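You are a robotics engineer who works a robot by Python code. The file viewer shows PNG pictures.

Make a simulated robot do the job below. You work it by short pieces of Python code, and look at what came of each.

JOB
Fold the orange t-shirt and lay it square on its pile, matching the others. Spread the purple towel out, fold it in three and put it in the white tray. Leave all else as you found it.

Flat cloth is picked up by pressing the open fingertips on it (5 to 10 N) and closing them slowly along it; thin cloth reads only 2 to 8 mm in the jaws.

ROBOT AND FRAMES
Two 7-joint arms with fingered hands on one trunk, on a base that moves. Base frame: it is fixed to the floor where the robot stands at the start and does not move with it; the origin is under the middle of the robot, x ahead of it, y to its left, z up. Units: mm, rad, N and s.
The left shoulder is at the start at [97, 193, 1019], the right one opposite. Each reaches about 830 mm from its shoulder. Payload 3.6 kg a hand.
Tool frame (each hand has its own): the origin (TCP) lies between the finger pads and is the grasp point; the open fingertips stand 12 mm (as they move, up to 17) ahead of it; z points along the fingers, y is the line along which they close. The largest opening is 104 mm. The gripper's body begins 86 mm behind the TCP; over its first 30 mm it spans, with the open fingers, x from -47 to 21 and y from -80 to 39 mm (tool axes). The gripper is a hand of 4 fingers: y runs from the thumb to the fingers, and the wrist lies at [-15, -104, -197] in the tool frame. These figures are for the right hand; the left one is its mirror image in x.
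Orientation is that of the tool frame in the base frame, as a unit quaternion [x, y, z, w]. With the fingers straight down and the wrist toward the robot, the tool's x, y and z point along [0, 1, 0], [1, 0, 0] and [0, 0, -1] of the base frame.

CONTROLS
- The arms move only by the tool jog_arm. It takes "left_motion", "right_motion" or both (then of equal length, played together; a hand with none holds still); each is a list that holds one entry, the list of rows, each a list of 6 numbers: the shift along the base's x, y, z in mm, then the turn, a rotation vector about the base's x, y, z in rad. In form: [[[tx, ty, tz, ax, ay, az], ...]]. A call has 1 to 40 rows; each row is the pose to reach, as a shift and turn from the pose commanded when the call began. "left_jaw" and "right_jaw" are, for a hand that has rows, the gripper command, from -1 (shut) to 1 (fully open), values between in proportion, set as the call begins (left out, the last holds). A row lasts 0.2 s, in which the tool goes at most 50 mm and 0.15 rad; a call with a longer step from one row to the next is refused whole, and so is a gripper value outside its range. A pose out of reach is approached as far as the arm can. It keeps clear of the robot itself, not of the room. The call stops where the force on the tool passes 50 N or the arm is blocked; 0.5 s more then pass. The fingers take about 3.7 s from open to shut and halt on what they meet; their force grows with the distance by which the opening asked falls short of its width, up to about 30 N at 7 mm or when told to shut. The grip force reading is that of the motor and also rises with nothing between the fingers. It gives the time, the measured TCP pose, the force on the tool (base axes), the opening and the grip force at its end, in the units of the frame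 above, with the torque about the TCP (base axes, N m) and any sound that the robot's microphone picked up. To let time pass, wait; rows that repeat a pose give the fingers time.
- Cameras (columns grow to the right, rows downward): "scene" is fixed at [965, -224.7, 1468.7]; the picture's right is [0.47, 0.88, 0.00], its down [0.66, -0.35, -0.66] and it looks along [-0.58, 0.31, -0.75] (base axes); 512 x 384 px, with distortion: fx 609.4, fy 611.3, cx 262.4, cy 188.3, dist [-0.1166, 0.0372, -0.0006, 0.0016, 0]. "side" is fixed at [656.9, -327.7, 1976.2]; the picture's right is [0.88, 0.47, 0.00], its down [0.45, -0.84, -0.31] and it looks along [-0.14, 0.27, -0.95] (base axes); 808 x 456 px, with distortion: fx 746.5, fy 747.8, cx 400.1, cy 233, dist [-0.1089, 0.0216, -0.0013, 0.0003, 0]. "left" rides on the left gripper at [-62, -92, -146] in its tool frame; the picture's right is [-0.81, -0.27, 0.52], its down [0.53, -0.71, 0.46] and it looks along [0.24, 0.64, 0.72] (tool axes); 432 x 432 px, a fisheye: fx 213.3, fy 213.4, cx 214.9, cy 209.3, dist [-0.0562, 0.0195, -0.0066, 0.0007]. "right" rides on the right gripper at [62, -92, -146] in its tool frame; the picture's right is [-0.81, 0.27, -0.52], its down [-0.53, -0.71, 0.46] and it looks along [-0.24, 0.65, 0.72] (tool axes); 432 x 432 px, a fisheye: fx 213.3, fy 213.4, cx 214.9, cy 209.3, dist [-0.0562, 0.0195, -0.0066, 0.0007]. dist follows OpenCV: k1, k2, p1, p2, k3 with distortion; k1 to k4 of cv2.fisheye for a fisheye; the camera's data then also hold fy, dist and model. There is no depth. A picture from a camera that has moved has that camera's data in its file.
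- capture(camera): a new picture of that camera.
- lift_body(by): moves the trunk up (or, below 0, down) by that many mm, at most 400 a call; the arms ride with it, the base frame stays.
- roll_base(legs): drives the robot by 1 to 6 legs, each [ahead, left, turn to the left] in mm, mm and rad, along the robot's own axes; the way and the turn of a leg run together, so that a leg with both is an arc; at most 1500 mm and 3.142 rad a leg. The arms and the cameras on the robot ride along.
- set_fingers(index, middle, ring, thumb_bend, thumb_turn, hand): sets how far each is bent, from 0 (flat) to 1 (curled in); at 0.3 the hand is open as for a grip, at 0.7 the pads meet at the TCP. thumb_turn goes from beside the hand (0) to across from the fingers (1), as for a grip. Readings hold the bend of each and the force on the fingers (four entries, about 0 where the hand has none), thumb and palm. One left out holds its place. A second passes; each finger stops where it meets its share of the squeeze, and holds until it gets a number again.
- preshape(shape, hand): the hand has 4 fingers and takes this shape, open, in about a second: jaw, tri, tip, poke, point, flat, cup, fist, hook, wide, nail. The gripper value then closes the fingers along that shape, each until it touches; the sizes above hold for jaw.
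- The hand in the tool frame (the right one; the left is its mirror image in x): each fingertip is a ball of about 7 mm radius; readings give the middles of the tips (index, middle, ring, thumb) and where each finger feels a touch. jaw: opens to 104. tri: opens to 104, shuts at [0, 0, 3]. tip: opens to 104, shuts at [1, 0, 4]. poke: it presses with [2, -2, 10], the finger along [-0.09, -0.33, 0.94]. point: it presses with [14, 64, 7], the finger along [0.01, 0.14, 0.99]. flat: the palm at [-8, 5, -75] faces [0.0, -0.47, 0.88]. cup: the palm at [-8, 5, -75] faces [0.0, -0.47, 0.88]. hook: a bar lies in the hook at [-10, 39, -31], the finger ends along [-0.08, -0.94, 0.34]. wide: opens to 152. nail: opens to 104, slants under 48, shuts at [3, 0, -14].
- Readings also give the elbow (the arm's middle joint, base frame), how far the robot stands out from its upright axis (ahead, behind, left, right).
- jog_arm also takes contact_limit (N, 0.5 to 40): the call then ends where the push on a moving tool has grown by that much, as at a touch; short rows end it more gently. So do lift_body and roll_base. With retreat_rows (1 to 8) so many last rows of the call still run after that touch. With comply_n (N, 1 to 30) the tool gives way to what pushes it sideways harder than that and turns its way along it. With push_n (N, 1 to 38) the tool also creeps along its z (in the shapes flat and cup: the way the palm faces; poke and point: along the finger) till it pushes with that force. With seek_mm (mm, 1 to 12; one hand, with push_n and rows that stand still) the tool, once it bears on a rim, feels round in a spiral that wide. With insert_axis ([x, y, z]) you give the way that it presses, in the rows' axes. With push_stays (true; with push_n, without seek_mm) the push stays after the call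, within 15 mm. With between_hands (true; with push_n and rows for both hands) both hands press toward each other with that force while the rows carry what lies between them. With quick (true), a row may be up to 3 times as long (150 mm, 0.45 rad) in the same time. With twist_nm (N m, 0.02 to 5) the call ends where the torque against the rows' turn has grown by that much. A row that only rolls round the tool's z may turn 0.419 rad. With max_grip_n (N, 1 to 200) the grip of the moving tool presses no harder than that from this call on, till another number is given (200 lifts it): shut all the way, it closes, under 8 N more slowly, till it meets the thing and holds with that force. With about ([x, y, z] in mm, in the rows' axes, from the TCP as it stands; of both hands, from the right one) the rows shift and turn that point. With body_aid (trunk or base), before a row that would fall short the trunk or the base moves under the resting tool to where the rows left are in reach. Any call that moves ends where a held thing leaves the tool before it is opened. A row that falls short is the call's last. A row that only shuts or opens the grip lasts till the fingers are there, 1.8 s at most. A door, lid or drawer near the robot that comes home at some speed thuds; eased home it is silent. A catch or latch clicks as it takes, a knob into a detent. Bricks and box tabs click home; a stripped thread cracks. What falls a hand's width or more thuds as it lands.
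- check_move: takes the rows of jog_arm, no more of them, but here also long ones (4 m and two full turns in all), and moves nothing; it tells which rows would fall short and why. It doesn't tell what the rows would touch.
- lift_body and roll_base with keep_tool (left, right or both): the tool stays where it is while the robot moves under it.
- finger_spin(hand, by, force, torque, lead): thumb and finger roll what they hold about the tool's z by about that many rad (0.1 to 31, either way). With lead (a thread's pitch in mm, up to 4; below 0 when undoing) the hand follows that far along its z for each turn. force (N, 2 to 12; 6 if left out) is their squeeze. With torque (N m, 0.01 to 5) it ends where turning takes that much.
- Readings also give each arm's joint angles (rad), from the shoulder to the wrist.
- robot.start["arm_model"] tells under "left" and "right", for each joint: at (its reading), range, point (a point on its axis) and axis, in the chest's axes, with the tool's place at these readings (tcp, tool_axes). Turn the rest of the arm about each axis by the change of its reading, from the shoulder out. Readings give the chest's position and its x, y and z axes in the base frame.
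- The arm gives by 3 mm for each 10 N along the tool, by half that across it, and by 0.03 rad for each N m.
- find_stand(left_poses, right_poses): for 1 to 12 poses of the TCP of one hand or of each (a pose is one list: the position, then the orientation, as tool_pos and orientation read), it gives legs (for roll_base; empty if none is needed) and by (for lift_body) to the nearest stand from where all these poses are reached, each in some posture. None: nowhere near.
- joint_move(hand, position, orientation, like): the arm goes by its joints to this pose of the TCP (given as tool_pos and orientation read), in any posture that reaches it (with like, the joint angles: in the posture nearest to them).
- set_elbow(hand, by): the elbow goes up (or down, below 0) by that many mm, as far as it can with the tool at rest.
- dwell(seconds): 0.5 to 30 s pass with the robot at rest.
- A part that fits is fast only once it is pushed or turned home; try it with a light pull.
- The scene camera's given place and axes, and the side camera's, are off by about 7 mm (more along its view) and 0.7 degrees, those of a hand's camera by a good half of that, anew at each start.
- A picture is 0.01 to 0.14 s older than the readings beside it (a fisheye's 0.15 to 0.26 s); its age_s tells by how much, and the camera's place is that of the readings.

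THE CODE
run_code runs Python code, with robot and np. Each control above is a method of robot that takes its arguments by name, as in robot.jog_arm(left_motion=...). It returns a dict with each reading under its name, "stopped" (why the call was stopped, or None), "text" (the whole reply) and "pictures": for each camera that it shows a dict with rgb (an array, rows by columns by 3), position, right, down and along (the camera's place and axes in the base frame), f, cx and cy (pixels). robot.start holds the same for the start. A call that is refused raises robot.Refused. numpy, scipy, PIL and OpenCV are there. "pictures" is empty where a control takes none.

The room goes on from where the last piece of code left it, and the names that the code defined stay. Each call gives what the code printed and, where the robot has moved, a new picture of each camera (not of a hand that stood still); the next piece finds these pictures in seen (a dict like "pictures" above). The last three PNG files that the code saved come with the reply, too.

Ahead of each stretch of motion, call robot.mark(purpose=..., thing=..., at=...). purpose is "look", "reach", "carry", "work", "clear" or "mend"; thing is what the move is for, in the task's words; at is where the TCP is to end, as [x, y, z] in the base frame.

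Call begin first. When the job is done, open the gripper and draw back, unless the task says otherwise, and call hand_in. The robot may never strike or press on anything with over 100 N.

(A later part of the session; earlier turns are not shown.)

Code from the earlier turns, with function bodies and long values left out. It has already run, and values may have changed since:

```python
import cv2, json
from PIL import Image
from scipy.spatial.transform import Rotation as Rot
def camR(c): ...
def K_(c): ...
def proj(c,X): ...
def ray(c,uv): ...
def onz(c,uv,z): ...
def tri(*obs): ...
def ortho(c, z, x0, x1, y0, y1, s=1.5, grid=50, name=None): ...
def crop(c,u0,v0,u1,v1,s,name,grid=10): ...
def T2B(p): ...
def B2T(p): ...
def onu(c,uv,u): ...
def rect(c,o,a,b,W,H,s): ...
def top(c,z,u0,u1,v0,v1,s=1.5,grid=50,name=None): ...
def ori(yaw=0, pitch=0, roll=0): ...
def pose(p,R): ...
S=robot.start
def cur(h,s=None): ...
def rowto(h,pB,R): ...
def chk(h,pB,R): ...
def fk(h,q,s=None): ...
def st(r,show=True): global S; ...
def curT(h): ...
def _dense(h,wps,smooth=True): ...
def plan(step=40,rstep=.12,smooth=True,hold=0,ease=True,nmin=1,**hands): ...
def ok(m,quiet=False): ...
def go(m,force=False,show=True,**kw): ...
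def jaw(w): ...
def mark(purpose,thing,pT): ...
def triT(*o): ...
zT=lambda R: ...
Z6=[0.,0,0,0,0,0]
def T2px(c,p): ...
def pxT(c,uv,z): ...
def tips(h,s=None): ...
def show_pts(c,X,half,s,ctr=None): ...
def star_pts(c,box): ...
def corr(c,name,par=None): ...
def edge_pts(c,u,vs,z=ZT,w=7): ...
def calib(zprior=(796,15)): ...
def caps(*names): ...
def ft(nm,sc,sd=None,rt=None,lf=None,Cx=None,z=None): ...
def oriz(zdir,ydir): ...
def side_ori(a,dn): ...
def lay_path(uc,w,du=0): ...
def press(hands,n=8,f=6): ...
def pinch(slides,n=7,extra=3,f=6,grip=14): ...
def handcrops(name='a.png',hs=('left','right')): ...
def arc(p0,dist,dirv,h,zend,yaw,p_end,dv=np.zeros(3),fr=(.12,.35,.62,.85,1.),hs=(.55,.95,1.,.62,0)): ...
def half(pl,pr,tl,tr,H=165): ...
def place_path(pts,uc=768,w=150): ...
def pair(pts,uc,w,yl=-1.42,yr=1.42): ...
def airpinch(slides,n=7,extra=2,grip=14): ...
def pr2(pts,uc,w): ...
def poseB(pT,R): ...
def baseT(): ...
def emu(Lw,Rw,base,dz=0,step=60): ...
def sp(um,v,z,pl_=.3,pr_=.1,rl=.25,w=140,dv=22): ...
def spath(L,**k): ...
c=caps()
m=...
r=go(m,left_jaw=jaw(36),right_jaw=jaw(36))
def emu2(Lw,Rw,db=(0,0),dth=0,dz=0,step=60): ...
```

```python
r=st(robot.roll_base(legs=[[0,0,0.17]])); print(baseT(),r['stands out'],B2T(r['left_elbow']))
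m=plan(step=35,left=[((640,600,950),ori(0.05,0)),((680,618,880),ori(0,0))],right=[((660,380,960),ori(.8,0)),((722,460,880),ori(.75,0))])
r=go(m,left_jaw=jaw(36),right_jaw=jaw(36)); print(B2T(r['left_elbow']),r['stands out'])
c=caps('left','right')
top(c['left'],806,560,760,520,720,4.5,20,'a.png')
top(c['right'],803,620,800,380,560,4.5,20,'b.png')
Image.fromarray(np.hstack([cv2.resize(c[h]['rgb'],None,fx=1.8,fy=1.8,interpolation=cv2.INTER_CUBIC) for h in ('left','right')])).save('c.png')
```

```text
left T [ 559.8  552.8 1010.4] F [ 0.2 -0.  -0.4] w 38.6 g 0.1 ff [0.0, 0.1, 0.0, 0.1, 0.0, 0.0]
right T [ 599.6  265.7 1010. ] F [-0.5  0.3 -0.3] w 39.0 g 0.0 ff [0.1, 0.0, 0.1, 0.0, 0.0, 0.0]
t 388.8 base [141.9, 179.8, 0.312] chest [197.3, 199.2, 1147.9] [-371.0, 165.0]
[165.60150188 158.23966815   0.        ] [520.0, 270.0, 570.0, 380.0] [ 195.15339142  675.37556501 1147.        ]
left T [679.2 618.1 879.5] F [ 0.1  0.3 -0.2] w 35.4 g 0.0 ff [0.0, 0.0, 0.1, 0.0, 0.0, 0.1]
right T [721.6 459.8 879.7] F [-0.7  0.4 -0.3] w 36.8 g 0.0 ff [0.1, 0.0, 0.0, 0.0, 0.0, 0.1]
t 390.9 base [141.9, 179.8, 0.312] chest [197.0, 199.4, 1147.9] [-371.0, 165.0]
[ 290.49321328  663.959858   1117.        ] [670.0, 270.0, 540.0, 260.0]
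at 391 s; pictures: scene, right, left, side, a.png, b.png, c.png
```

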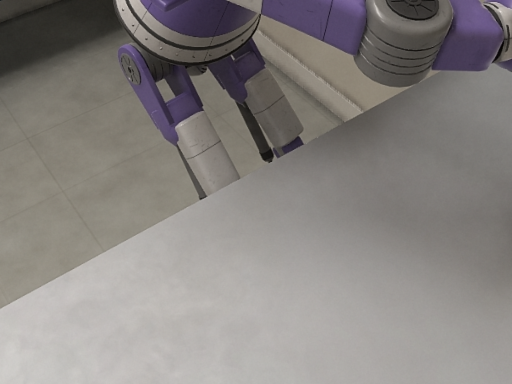

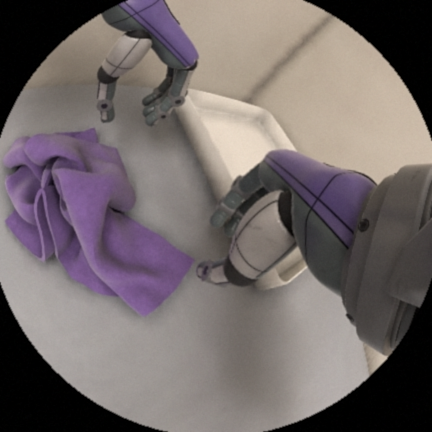

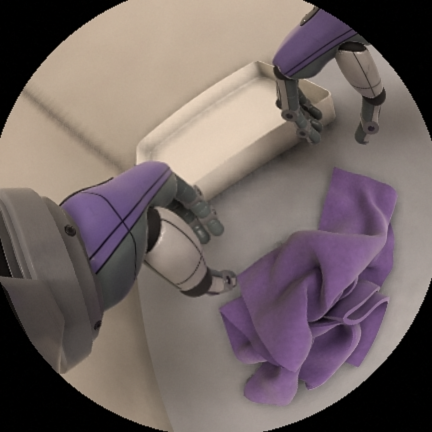

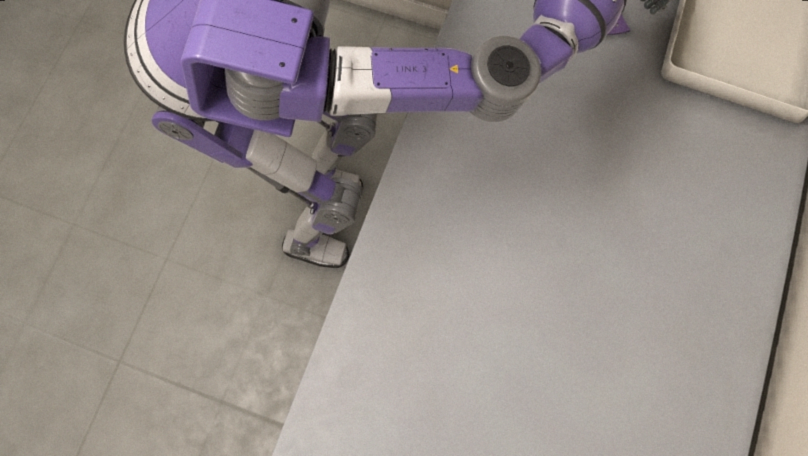

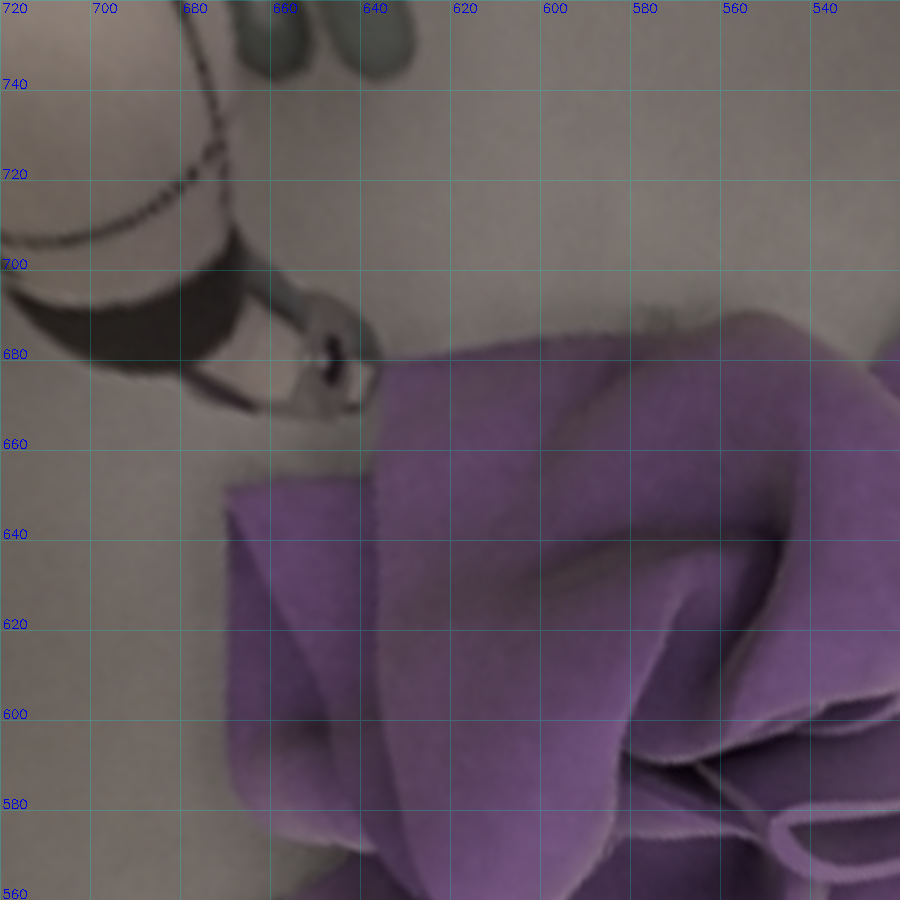

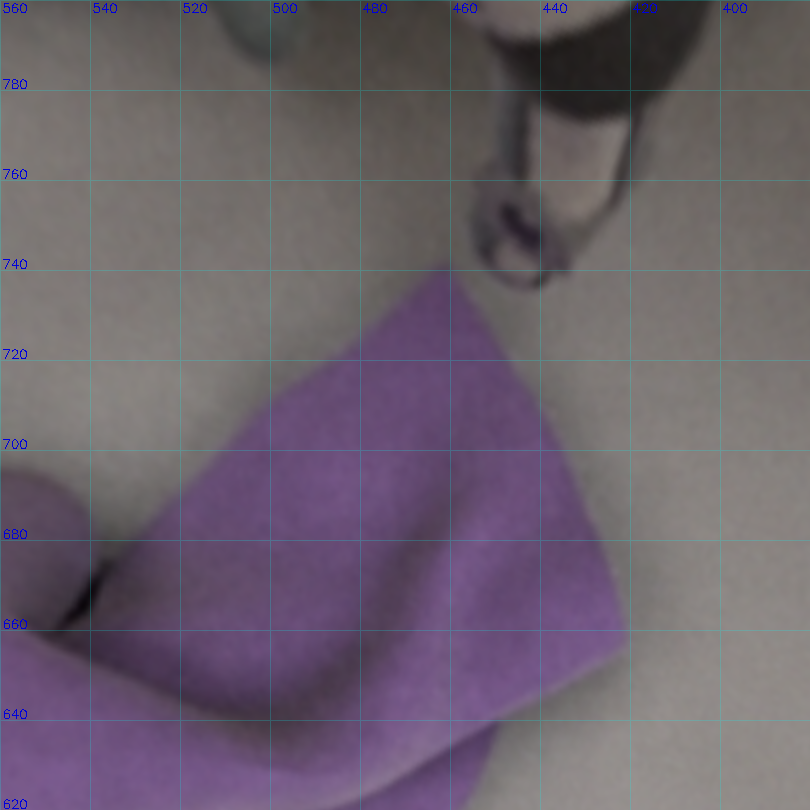

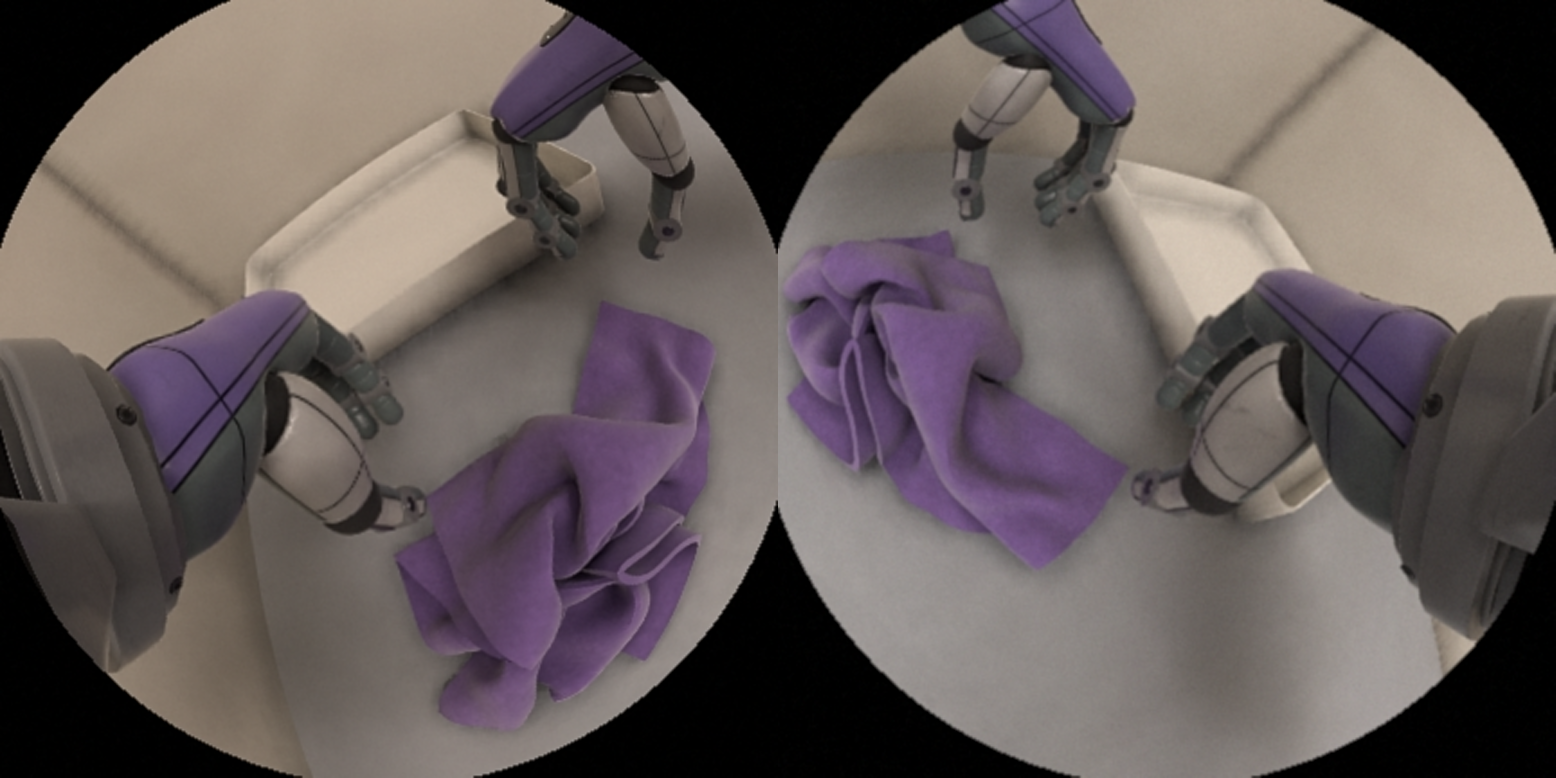

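```python
m=plan(step=24,left=[((680,617,826),ori(0,0))],right=[((723,471,826),ori(.68,0))])
r=go(m,left_jaw=jaw(30),right_jaw=jaw(36)); r=press(['left','right'])
c=handcrops('a.png')
```

```text
left T [680.5 617.7 826.2] F [ 0.1 -0.1 -0.1] w 28.9 g 0.0 ff [0.0, 0.0, 0.0, 0.0, 0.0, 0.0]
right T [722.8 471.5 826.5] F [-0.7  0.1 -0.1] w 36.8 g 0.0 ff [0.0, 0.1, 0.0, 0.1, 0.1, 0.1]
t 392.1 base [141.9, 179.8, 0.312] chest [197.1, 199.4, 1147.4] [-371.0, 165.0]
left T [680.3 616.8 818.3] F [-0.5  0.8  5.1] w 29.8 g 0.1 ff [0.0, 0.1, 0.0, 0.1, 0.0, 0.0]
right T [722.3 471.4 813.5] F [-0.8  0.2  7.4] w 35.4 g 0.0 ff [0.0, 0.0, 0.0, 0.0, 0.0, 0.1]
t 394.0 base [141.9, 179.8, 0.313] chest [196.3, 198.8, 1147.5] [-371.0, 165.0]
at 394 s; pictures: scene, right, left, side, a.png
```

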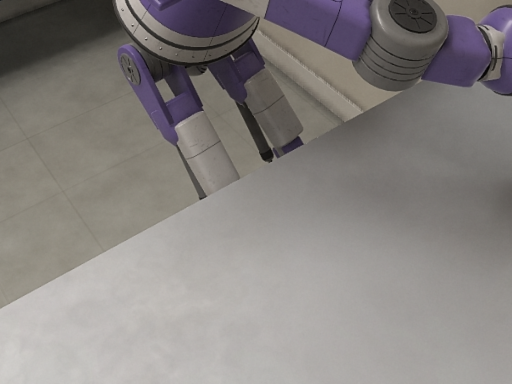

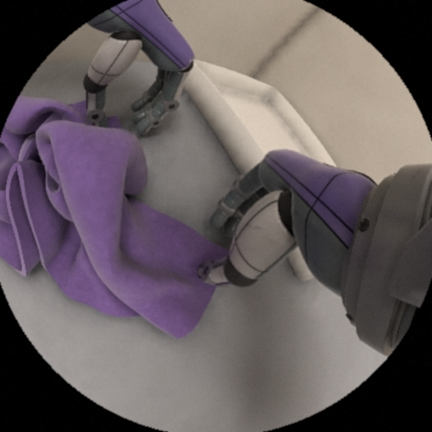

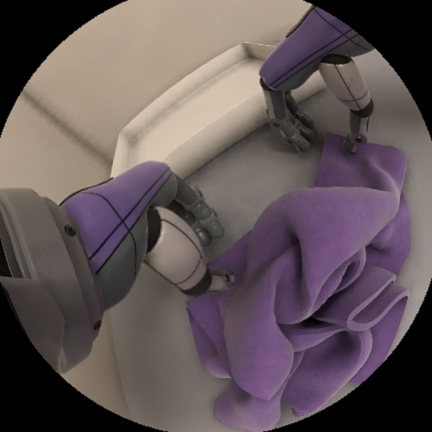

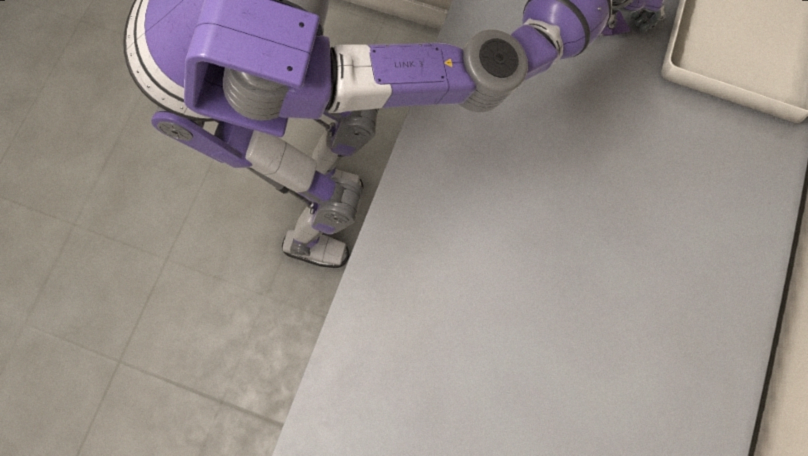

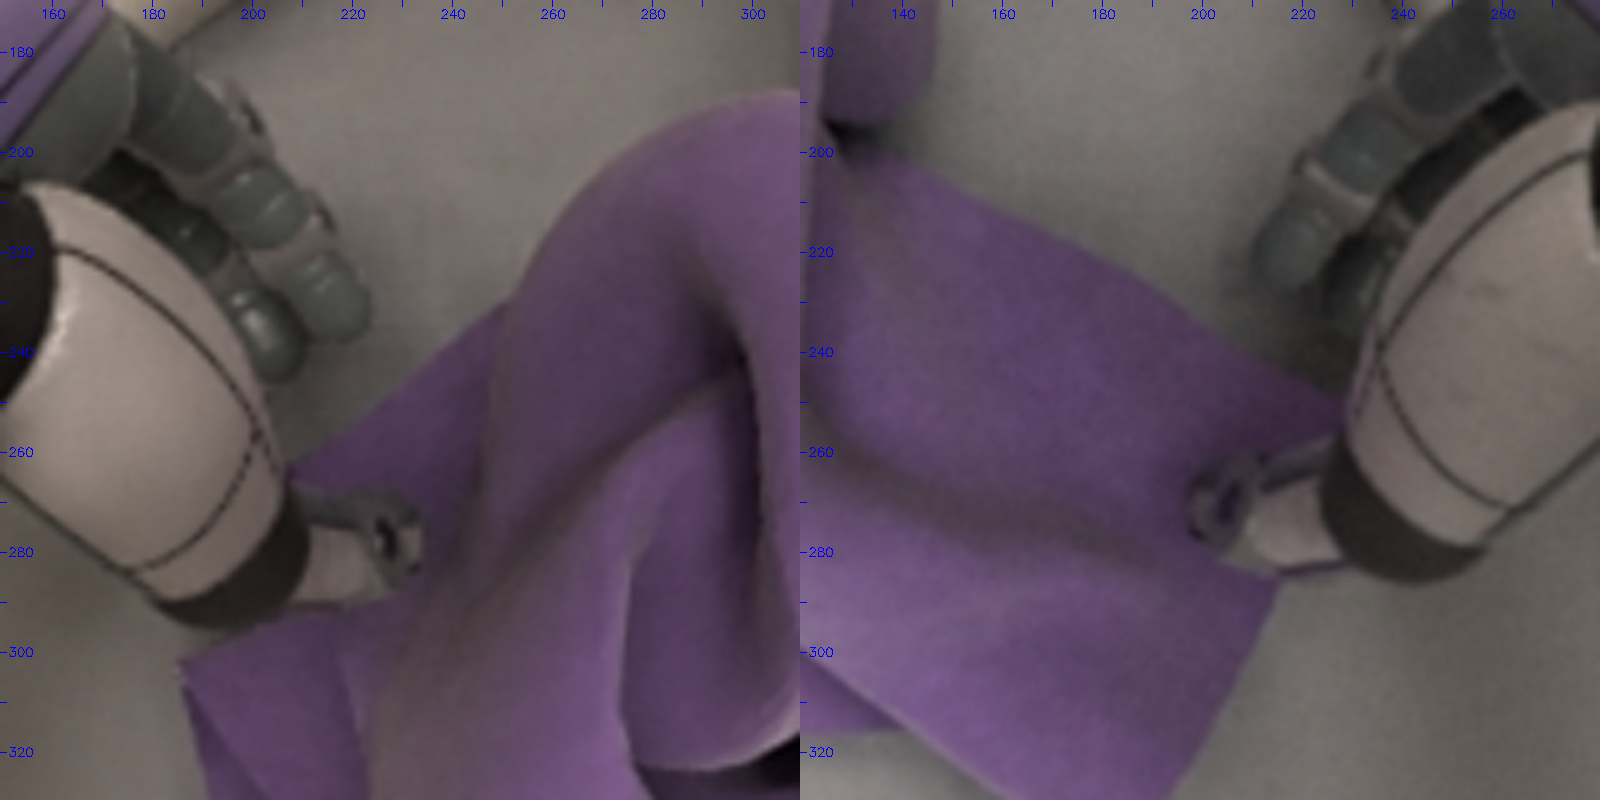

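```python
tl=B2T(tips('left')[3]); print([B2T(t).round(1) for t in tips('left')])
pl,Rl=curT('left')
m=plan(step=10,rstep=.05,left=[(pl+[1,0,-2.3],ori(0,-.11))]); r=go(m)
print([B2T(t).round(1) for t in tips('left')])
r=pinch({'left':np.array([-8,0,0]),'right':-14*np.array([np.cos(.68),np.sin(.68),0])})
c=handcrops('a.png')
```

```text
[array([702.1, 611.2, 813.8]), array([703.4, 628.2, 814.8]), array([703.3, 643.3, 818.2]), array([656.9, 617.9, 815.2])]
left T [681.3 617.2 815.2] F [-0.4  0.8  4.5] w 30.0 g 0.0 ff [0.1, 0.2, 0.1, 0.0, 0.1, 0.0]
right T [722.6 471.4 813.1] F [-0.2  0.3  6.2] w 37.1 g 0.1 ff [0.0, 0.1, 0.0, 0.0, 0.0, 0.1]
t 395.0 base [141.9, 179.8, 0.312] chest [196.5, 198.9, 1147.4] [-371.0, 165.0]
[array([702.5, 611.8, 808.2]), array([703.7, 628.8, 809. ]), array([703.9, 643.9, 812.4]), array([658.3, 617.7, 814.8])]
left T [673.2 617.1 813.9] F [-0.7  0.8  4.7] w 0.0 g 14.3 ff [0.0, 0.0, 0.0, 0.0, 0.0, 0.0]
right T [711.8 463.4 815. ] F [-0.4  0.8  7.8] w 0.0 g 14.2 ff [0.0, 0.0, 0.0, 0.0, 0.1, 0.1]
t 397.5 base [141.9, 179.8, 0.313] chest [196.3, 198.8, 1147.5] [-371.0, 165.0]
left [[-8.5, -0.9, 3.1], [11.1, 1.7, 3.7], [26.9, -1.3, -0.2], [-0.2, -8.6, 1.1]]
right [[1.6, 4.7, 4.8], [-11.1, 4.1, 3.9], [-27.2, 0.1, -0.2], [0.3, -10.6, 3.4]]
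at 397 s; pictures: scene, right, left, side, a.png
```

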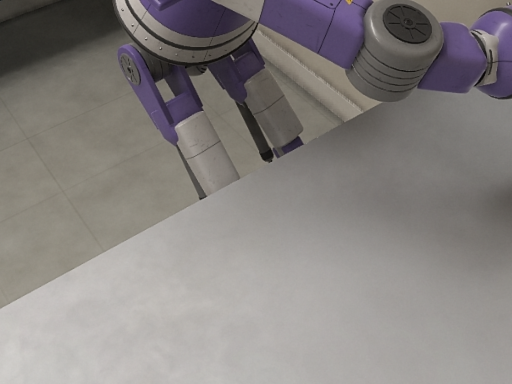

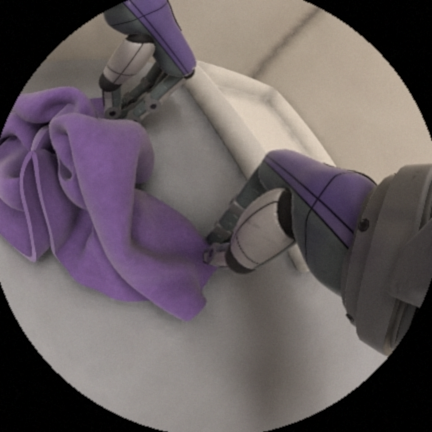

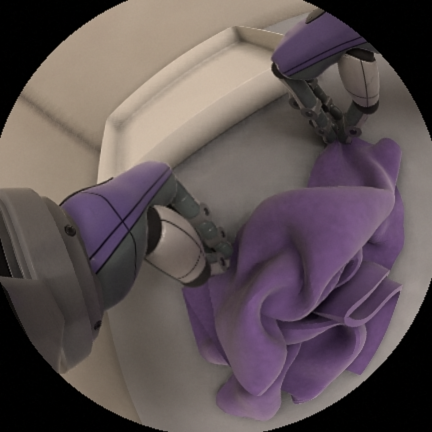

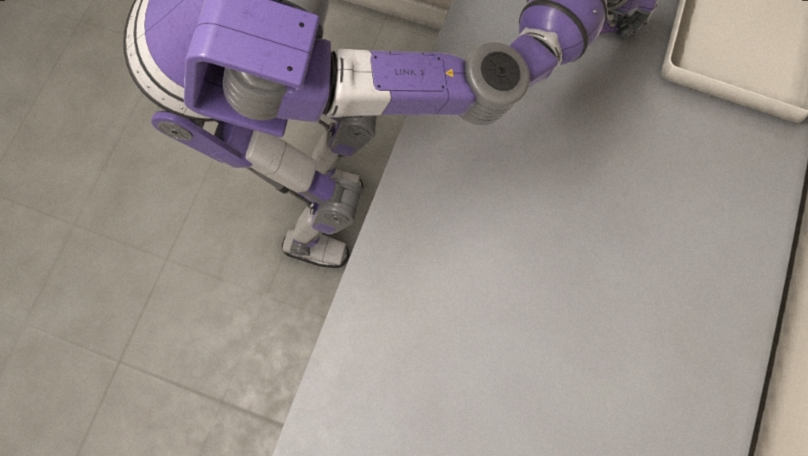

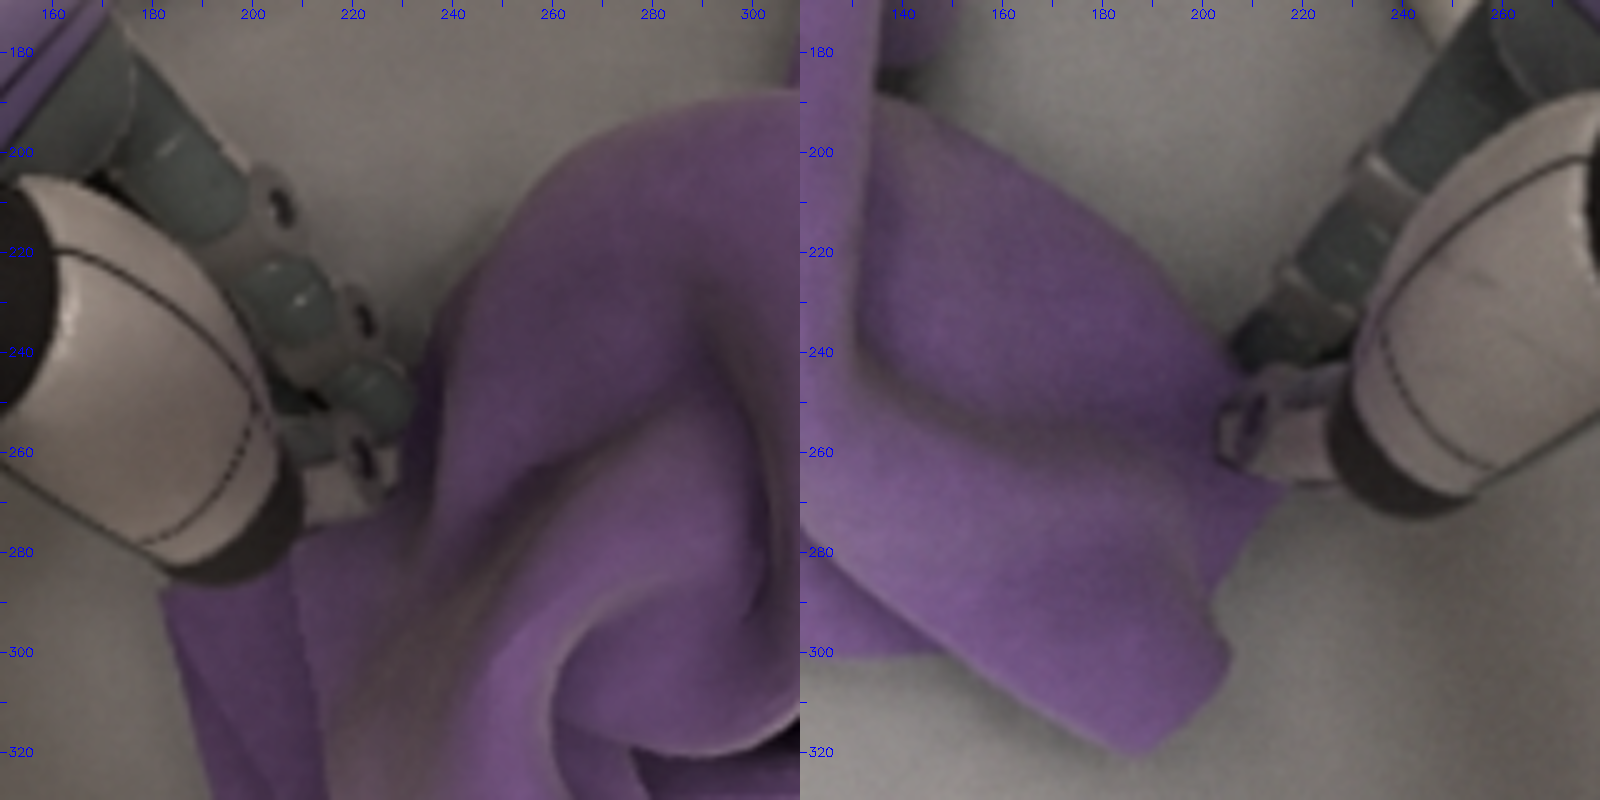

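```python
pl,Rl=curT('left'); pr,Rr=curT('right')
mark('work','purple towel',(690,535,865))
m=plan(step=18,left=[(pl+[0,0,50],ori(0,-.05))],right=[(pr+[-3,-8,50],ori(.6,0))]); r=go(m); print(r['left_fingertips'],r['right_fingertips'])
c=handcrops('a.png')
```

```text
left T [673.6 617.2 861.7] F [ 0.3  0.1 -0.5] w 0.0 g 13.9 ff [0.0, 0.0, 0.0, 0.1, 0.0, 0.0]
right T [708.7 454.7 861.4] F [-0.4  0.3 -0.5] w 0.0 g 13.9 ff [0.0, 0.0, 0.0, 0.1, 0.1, 0.0]
t 398.9 base [141.9, 179.8, 0.312] chest [197.1, 199.4, 1147.4] [-371.0, 165.0]
[[-7.0, 0.2, 2.9], [11.1, -1.5, 4.4], [26.9, -1.3, -0.2], [0.1, -5.8, 1.8]] [[1.6, 4.7, 4.8], [-11.1, 4.1, 3.9], [-27.2, 0.1, -0.2], [0.3, -10.6, 3.4]]
at 399 s; pictures: scene, right, left, side, a.png
```

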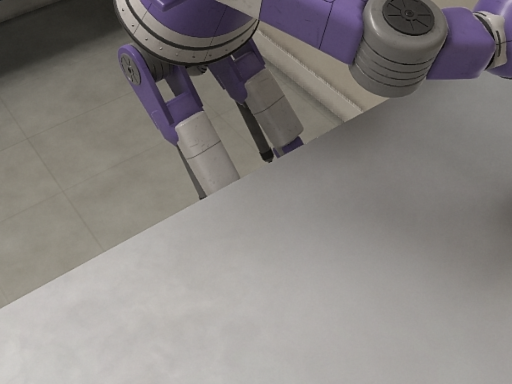

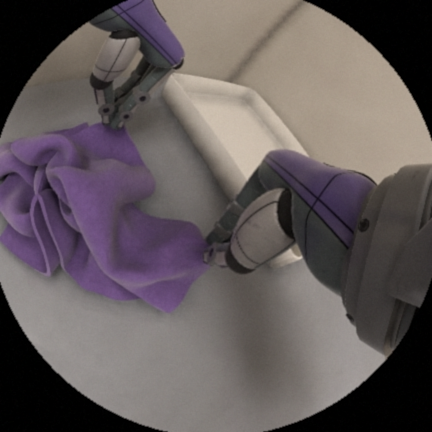

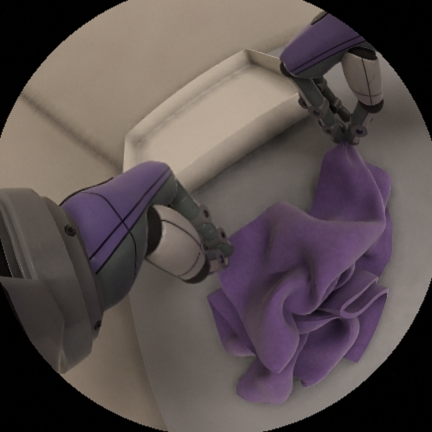

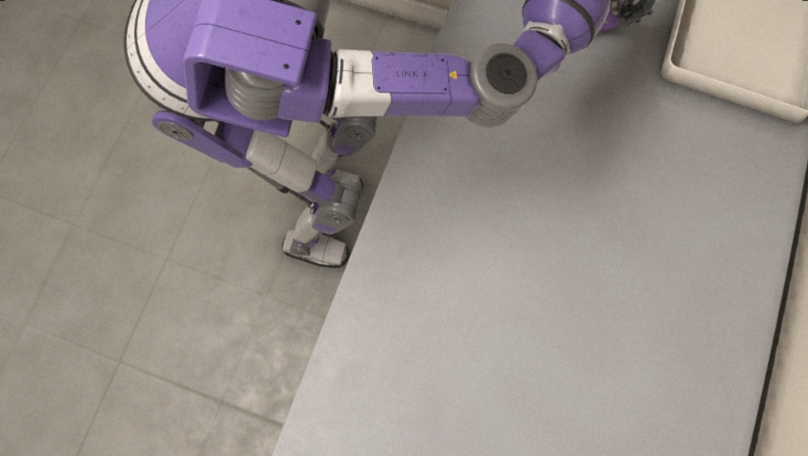

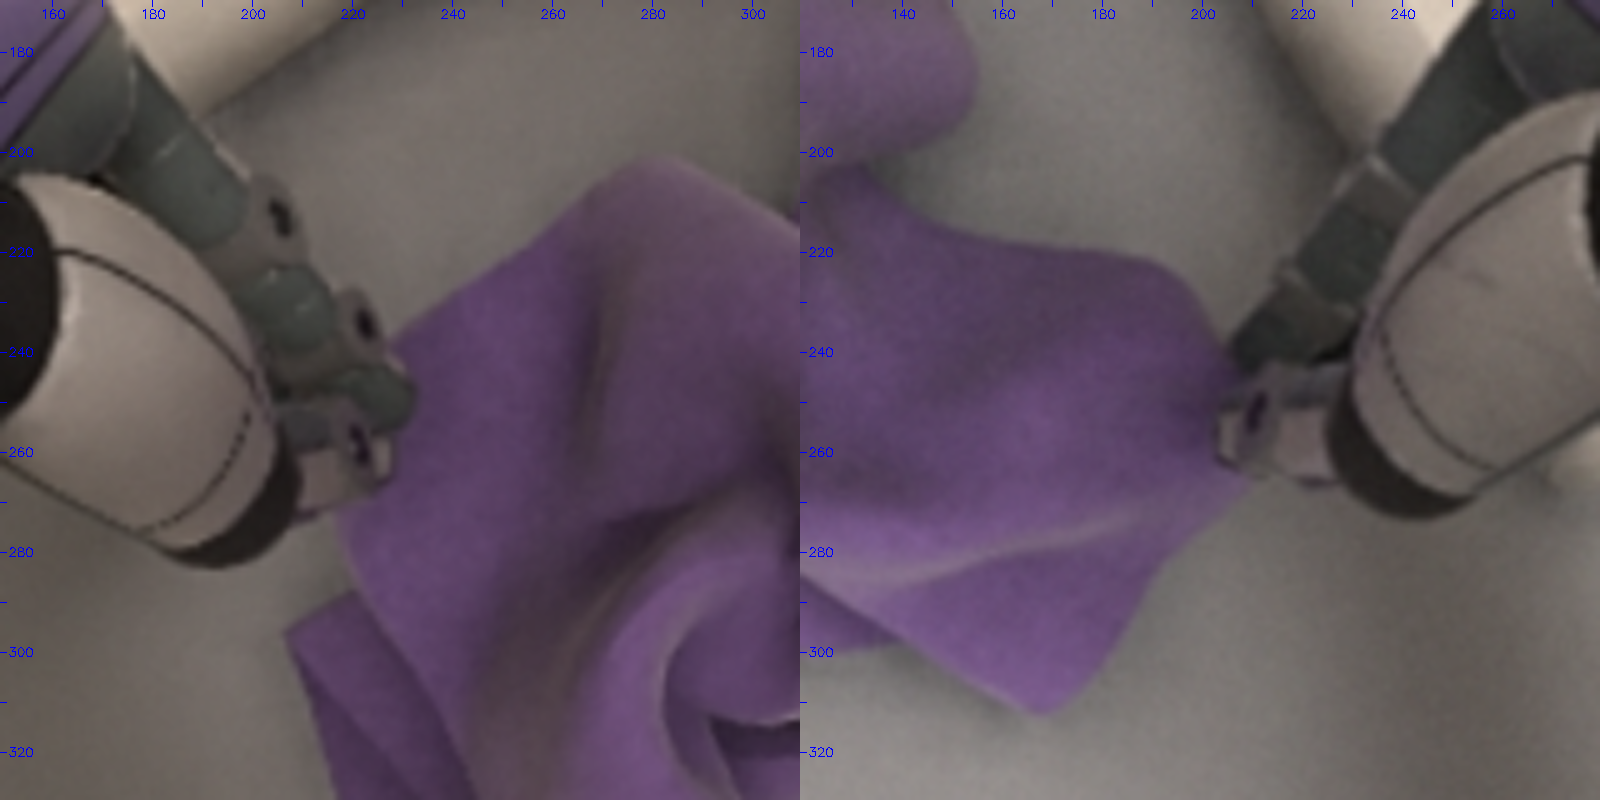

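```python
mark('mend','purple towel corner',(684,617,814))
r=st(robot.jog_arm(left_motion=[[Z6]],left_jaw=jaw(42)))
c=caps('left','right')
top(c['left'],806,600,760,540,700,5.5,20,'a.png')
top(c['right'],806,600,760,540,700,5.5,20,'b.png')
```

```text
left T [673.5 617.1 861.4] F [ 0.1  0.1 -0.6] w 42.8 g 0.1 ff [0.1, 0.0, 0.0, 0.1, 0.1, 0.0]
right T [708.8 454.4 861.3] F [-0.3  0.1 -0.4] w 0.0 g 13.7 ff [0.0, 0.0, 0.1, 0.0, 0.0, 0.0]
t 400.1 base [141.9, 179.8, 0.312] chest [197.1, 199.4, 1147.4] [-371.0, 165.0]
at 400 s; pictures: scene, left, side, a.png, b.png
```

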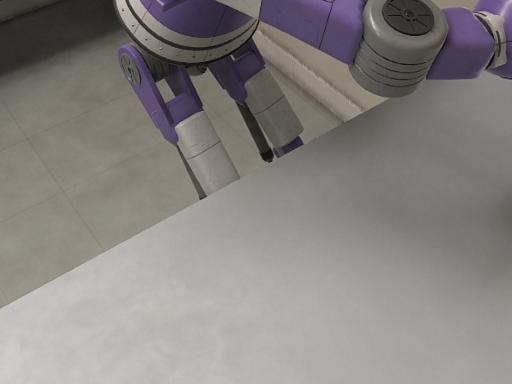

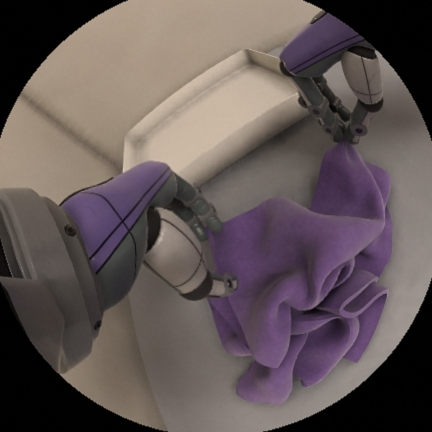

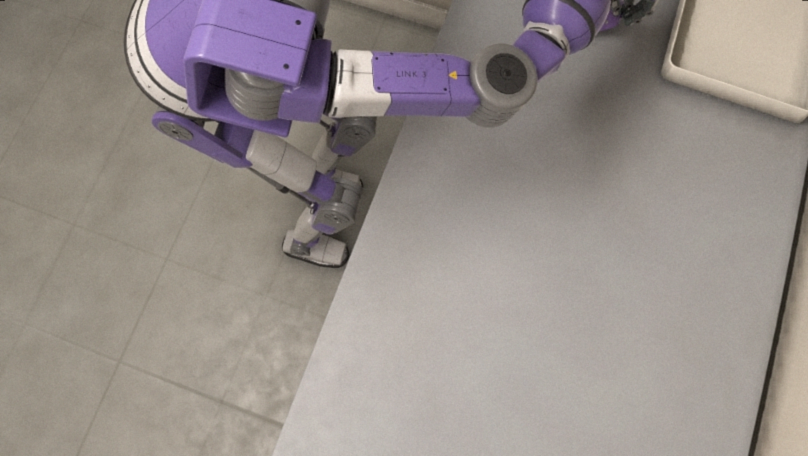

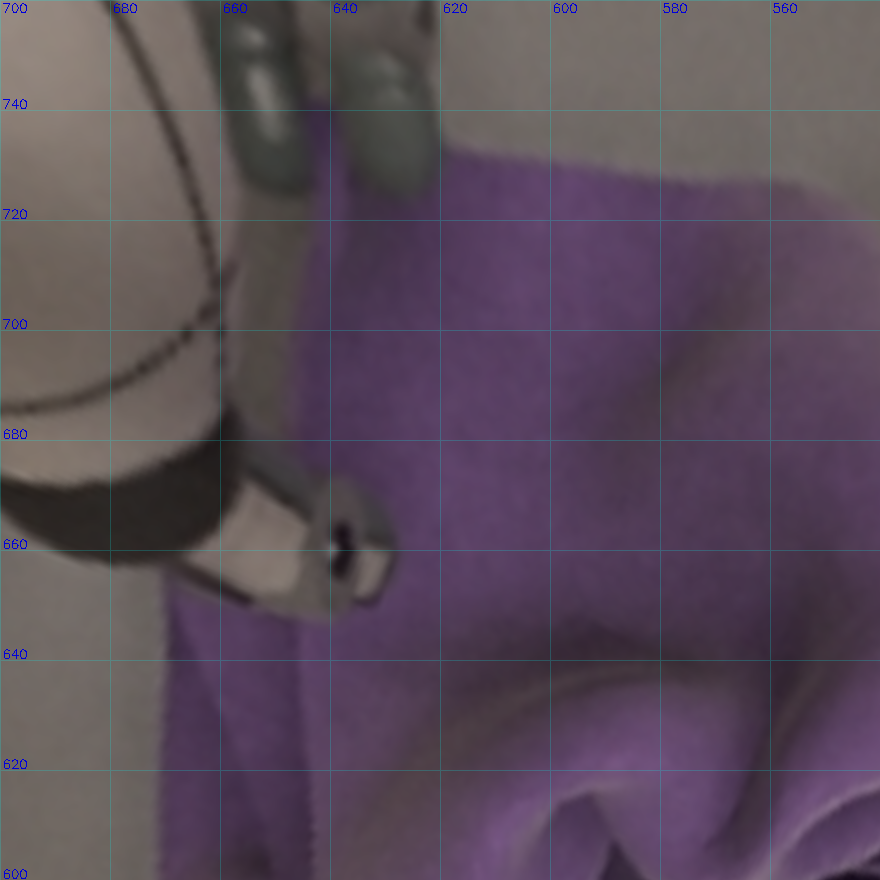

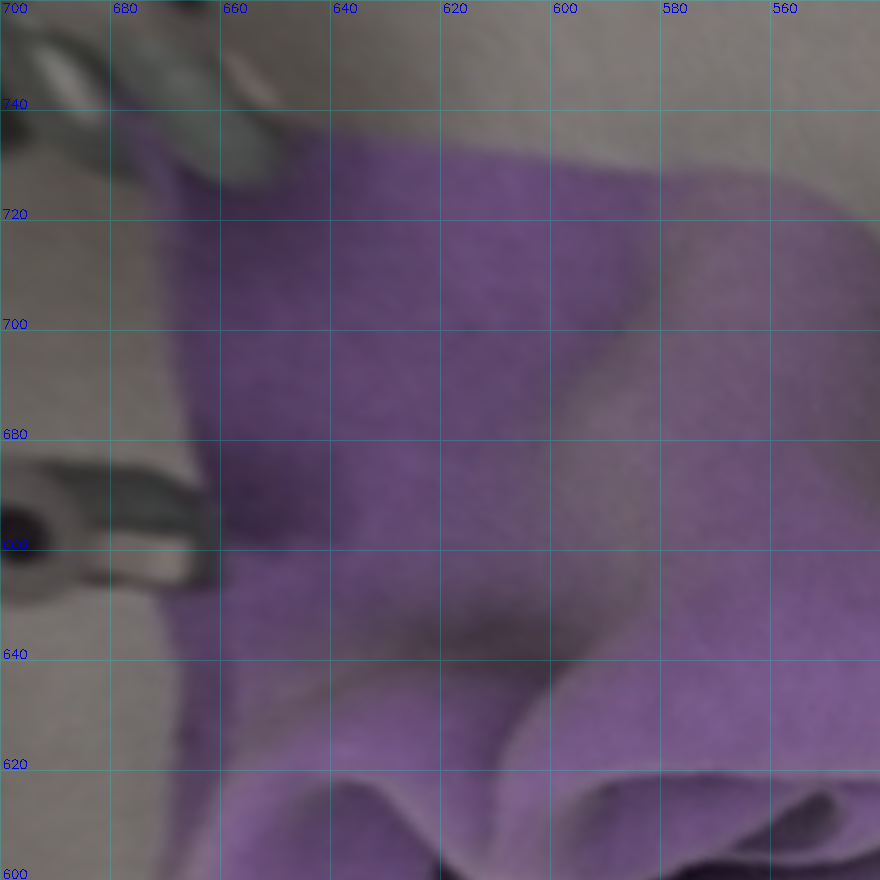

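```python
crop(c['left'],170,195,270,310,9,'a.png')
crop(c['right'],70,60,170,160,9,'b.png')
print(S['left_finger forces'],S['left_force'],S['left_fingertips'])
```

```text
[0.1, 0.0, 0.0, 0.1, 0.1, 0.0] [0.1, 0.1, -0.6] [[-6.2, 28.6, 4.8], [10.8, 27.7, 3.9], [27.4, 28.7, -0.1], [0.1, -28.4, 2.9]]
at 400 s; pictures: a.png, b.png
```

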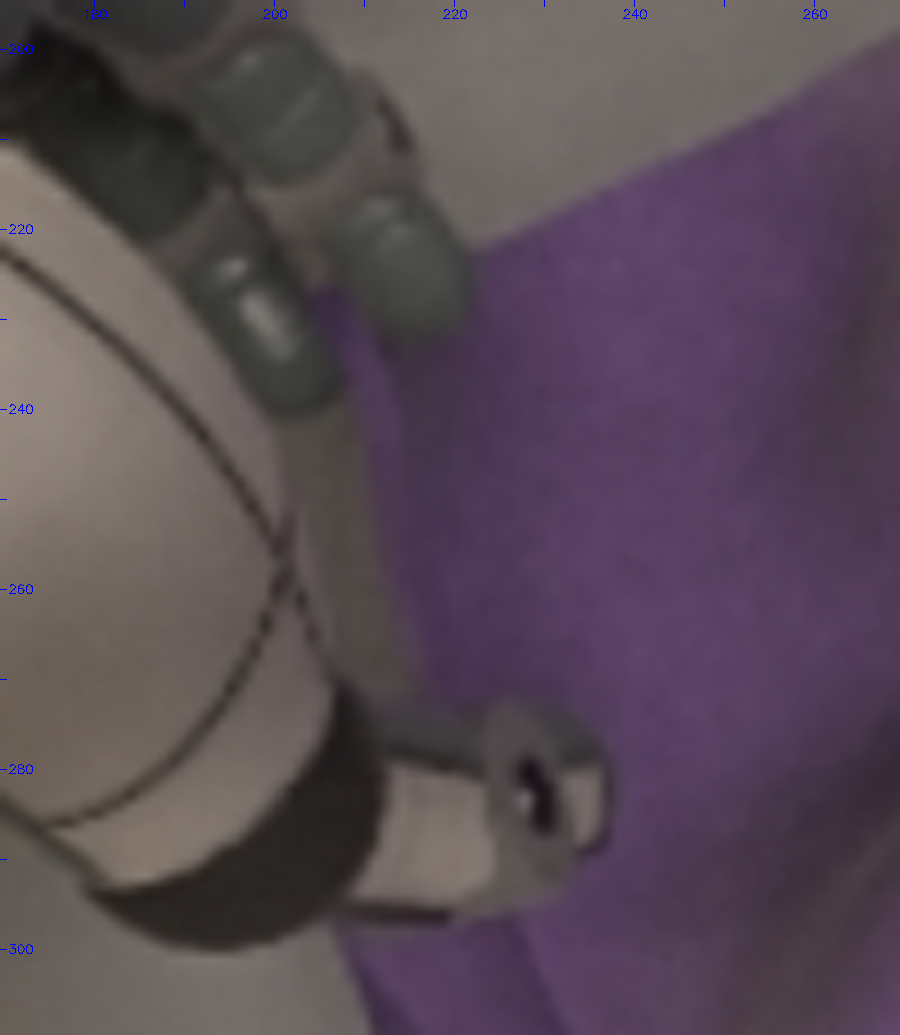

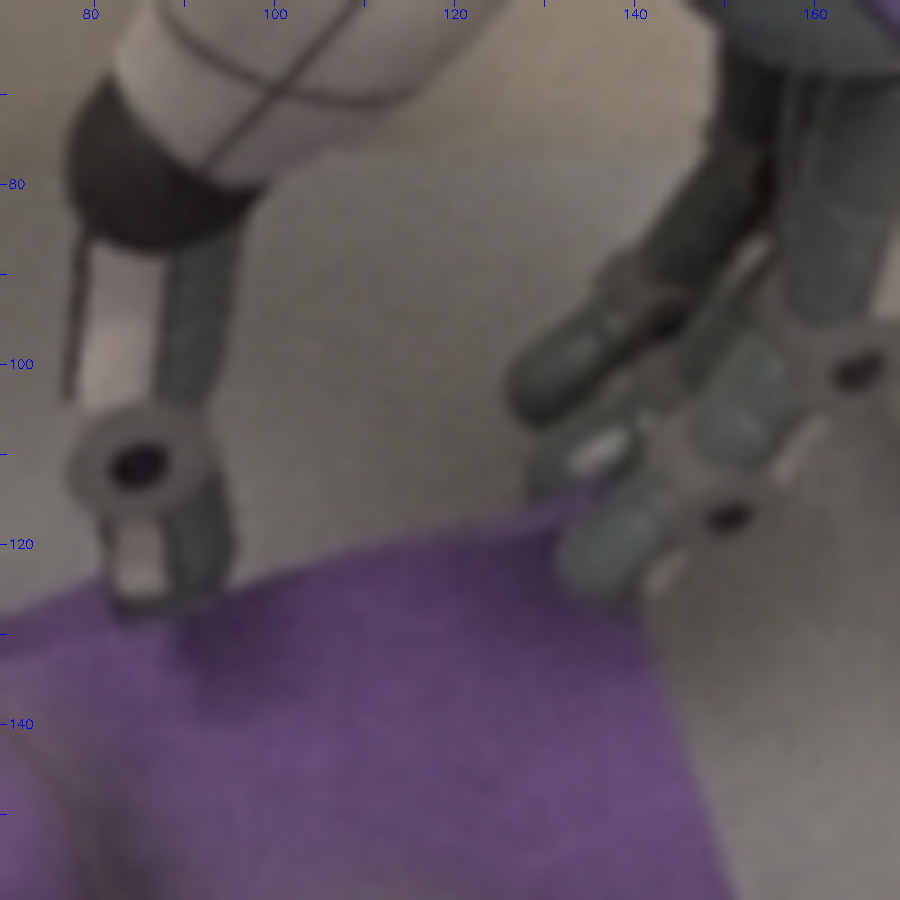

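```python
m=plan(step=18,left=[((692,614,845),ori(.15,0)),((703,612,824),ori(.2,0))]); r=go(m); r=press(['left'])
c=handcrops('b.png')
r=pinch({'left':-8*np.array([np.cos(.2),np.sin(.2),0])},n=8)
c=handcrops('a.png')
```

```text
left T [702.6 611.7 824. ] F [-0.2 -0.1 -0.4] w 42.9 g 0.1 ff [0.1, 0.1, 0.0, 0.1, 0.1, 0.1]
right T [708.8 454.5 861.3] F [-0.3  0.2 -0.4] w 0.0 g 13.2 ff [0.1, 0.0, 0.0, 0.1, 0.1, 0.0]
t 401.4 base [141.9, 179.8, 0.312] chest [197.1, 199.4, 1147.4] [-371.0, 165.0]
left T [703.1 611.5 815.6] F [ 0.6 -1.   5.7] w 41.9 g 0.0 ff [0.0, 0.1, 0.1, 0.1, 0.0, 0.0]
right T [708.6 454.2 861.4] F [-0.3  0.1 -0.5] w 0.0 g 14.6 ff [0.0, 0.0, 0.0, 0.0, 0.0, 0.0]
t 403.4 base [141.9, 179.8, 0.312] chest [196.9, 198.9, 1147.4] [-371.0, 165.0]
left T [696.1 609.8 814.8] F [1.9 0.3 6.4] w 0.0 g 14.6 ff [0.1, 0.0, 0.1, 0.0, 0.0, 0.1]
right T [708.6 454.3 861.5] F [-0.3  0.3 -0.4] w 0.0 g 14.3 ff [0.0, 0.0, 0.0, 0.0, 0.1, 0.1]
t 407.6 base [141.9, 179.8, 0.312] chest [196.9, 199.0, 1147.4] [-371.0, 165.0]
left [[-1.9, 3.8, 4.0], [10.2, 4.2, 3.7], [26.5, 0.5, -0.5], [2.9, -13.9, 3.2]]
at 408 s; pictures: scene, left, side, b.png, a.png
```

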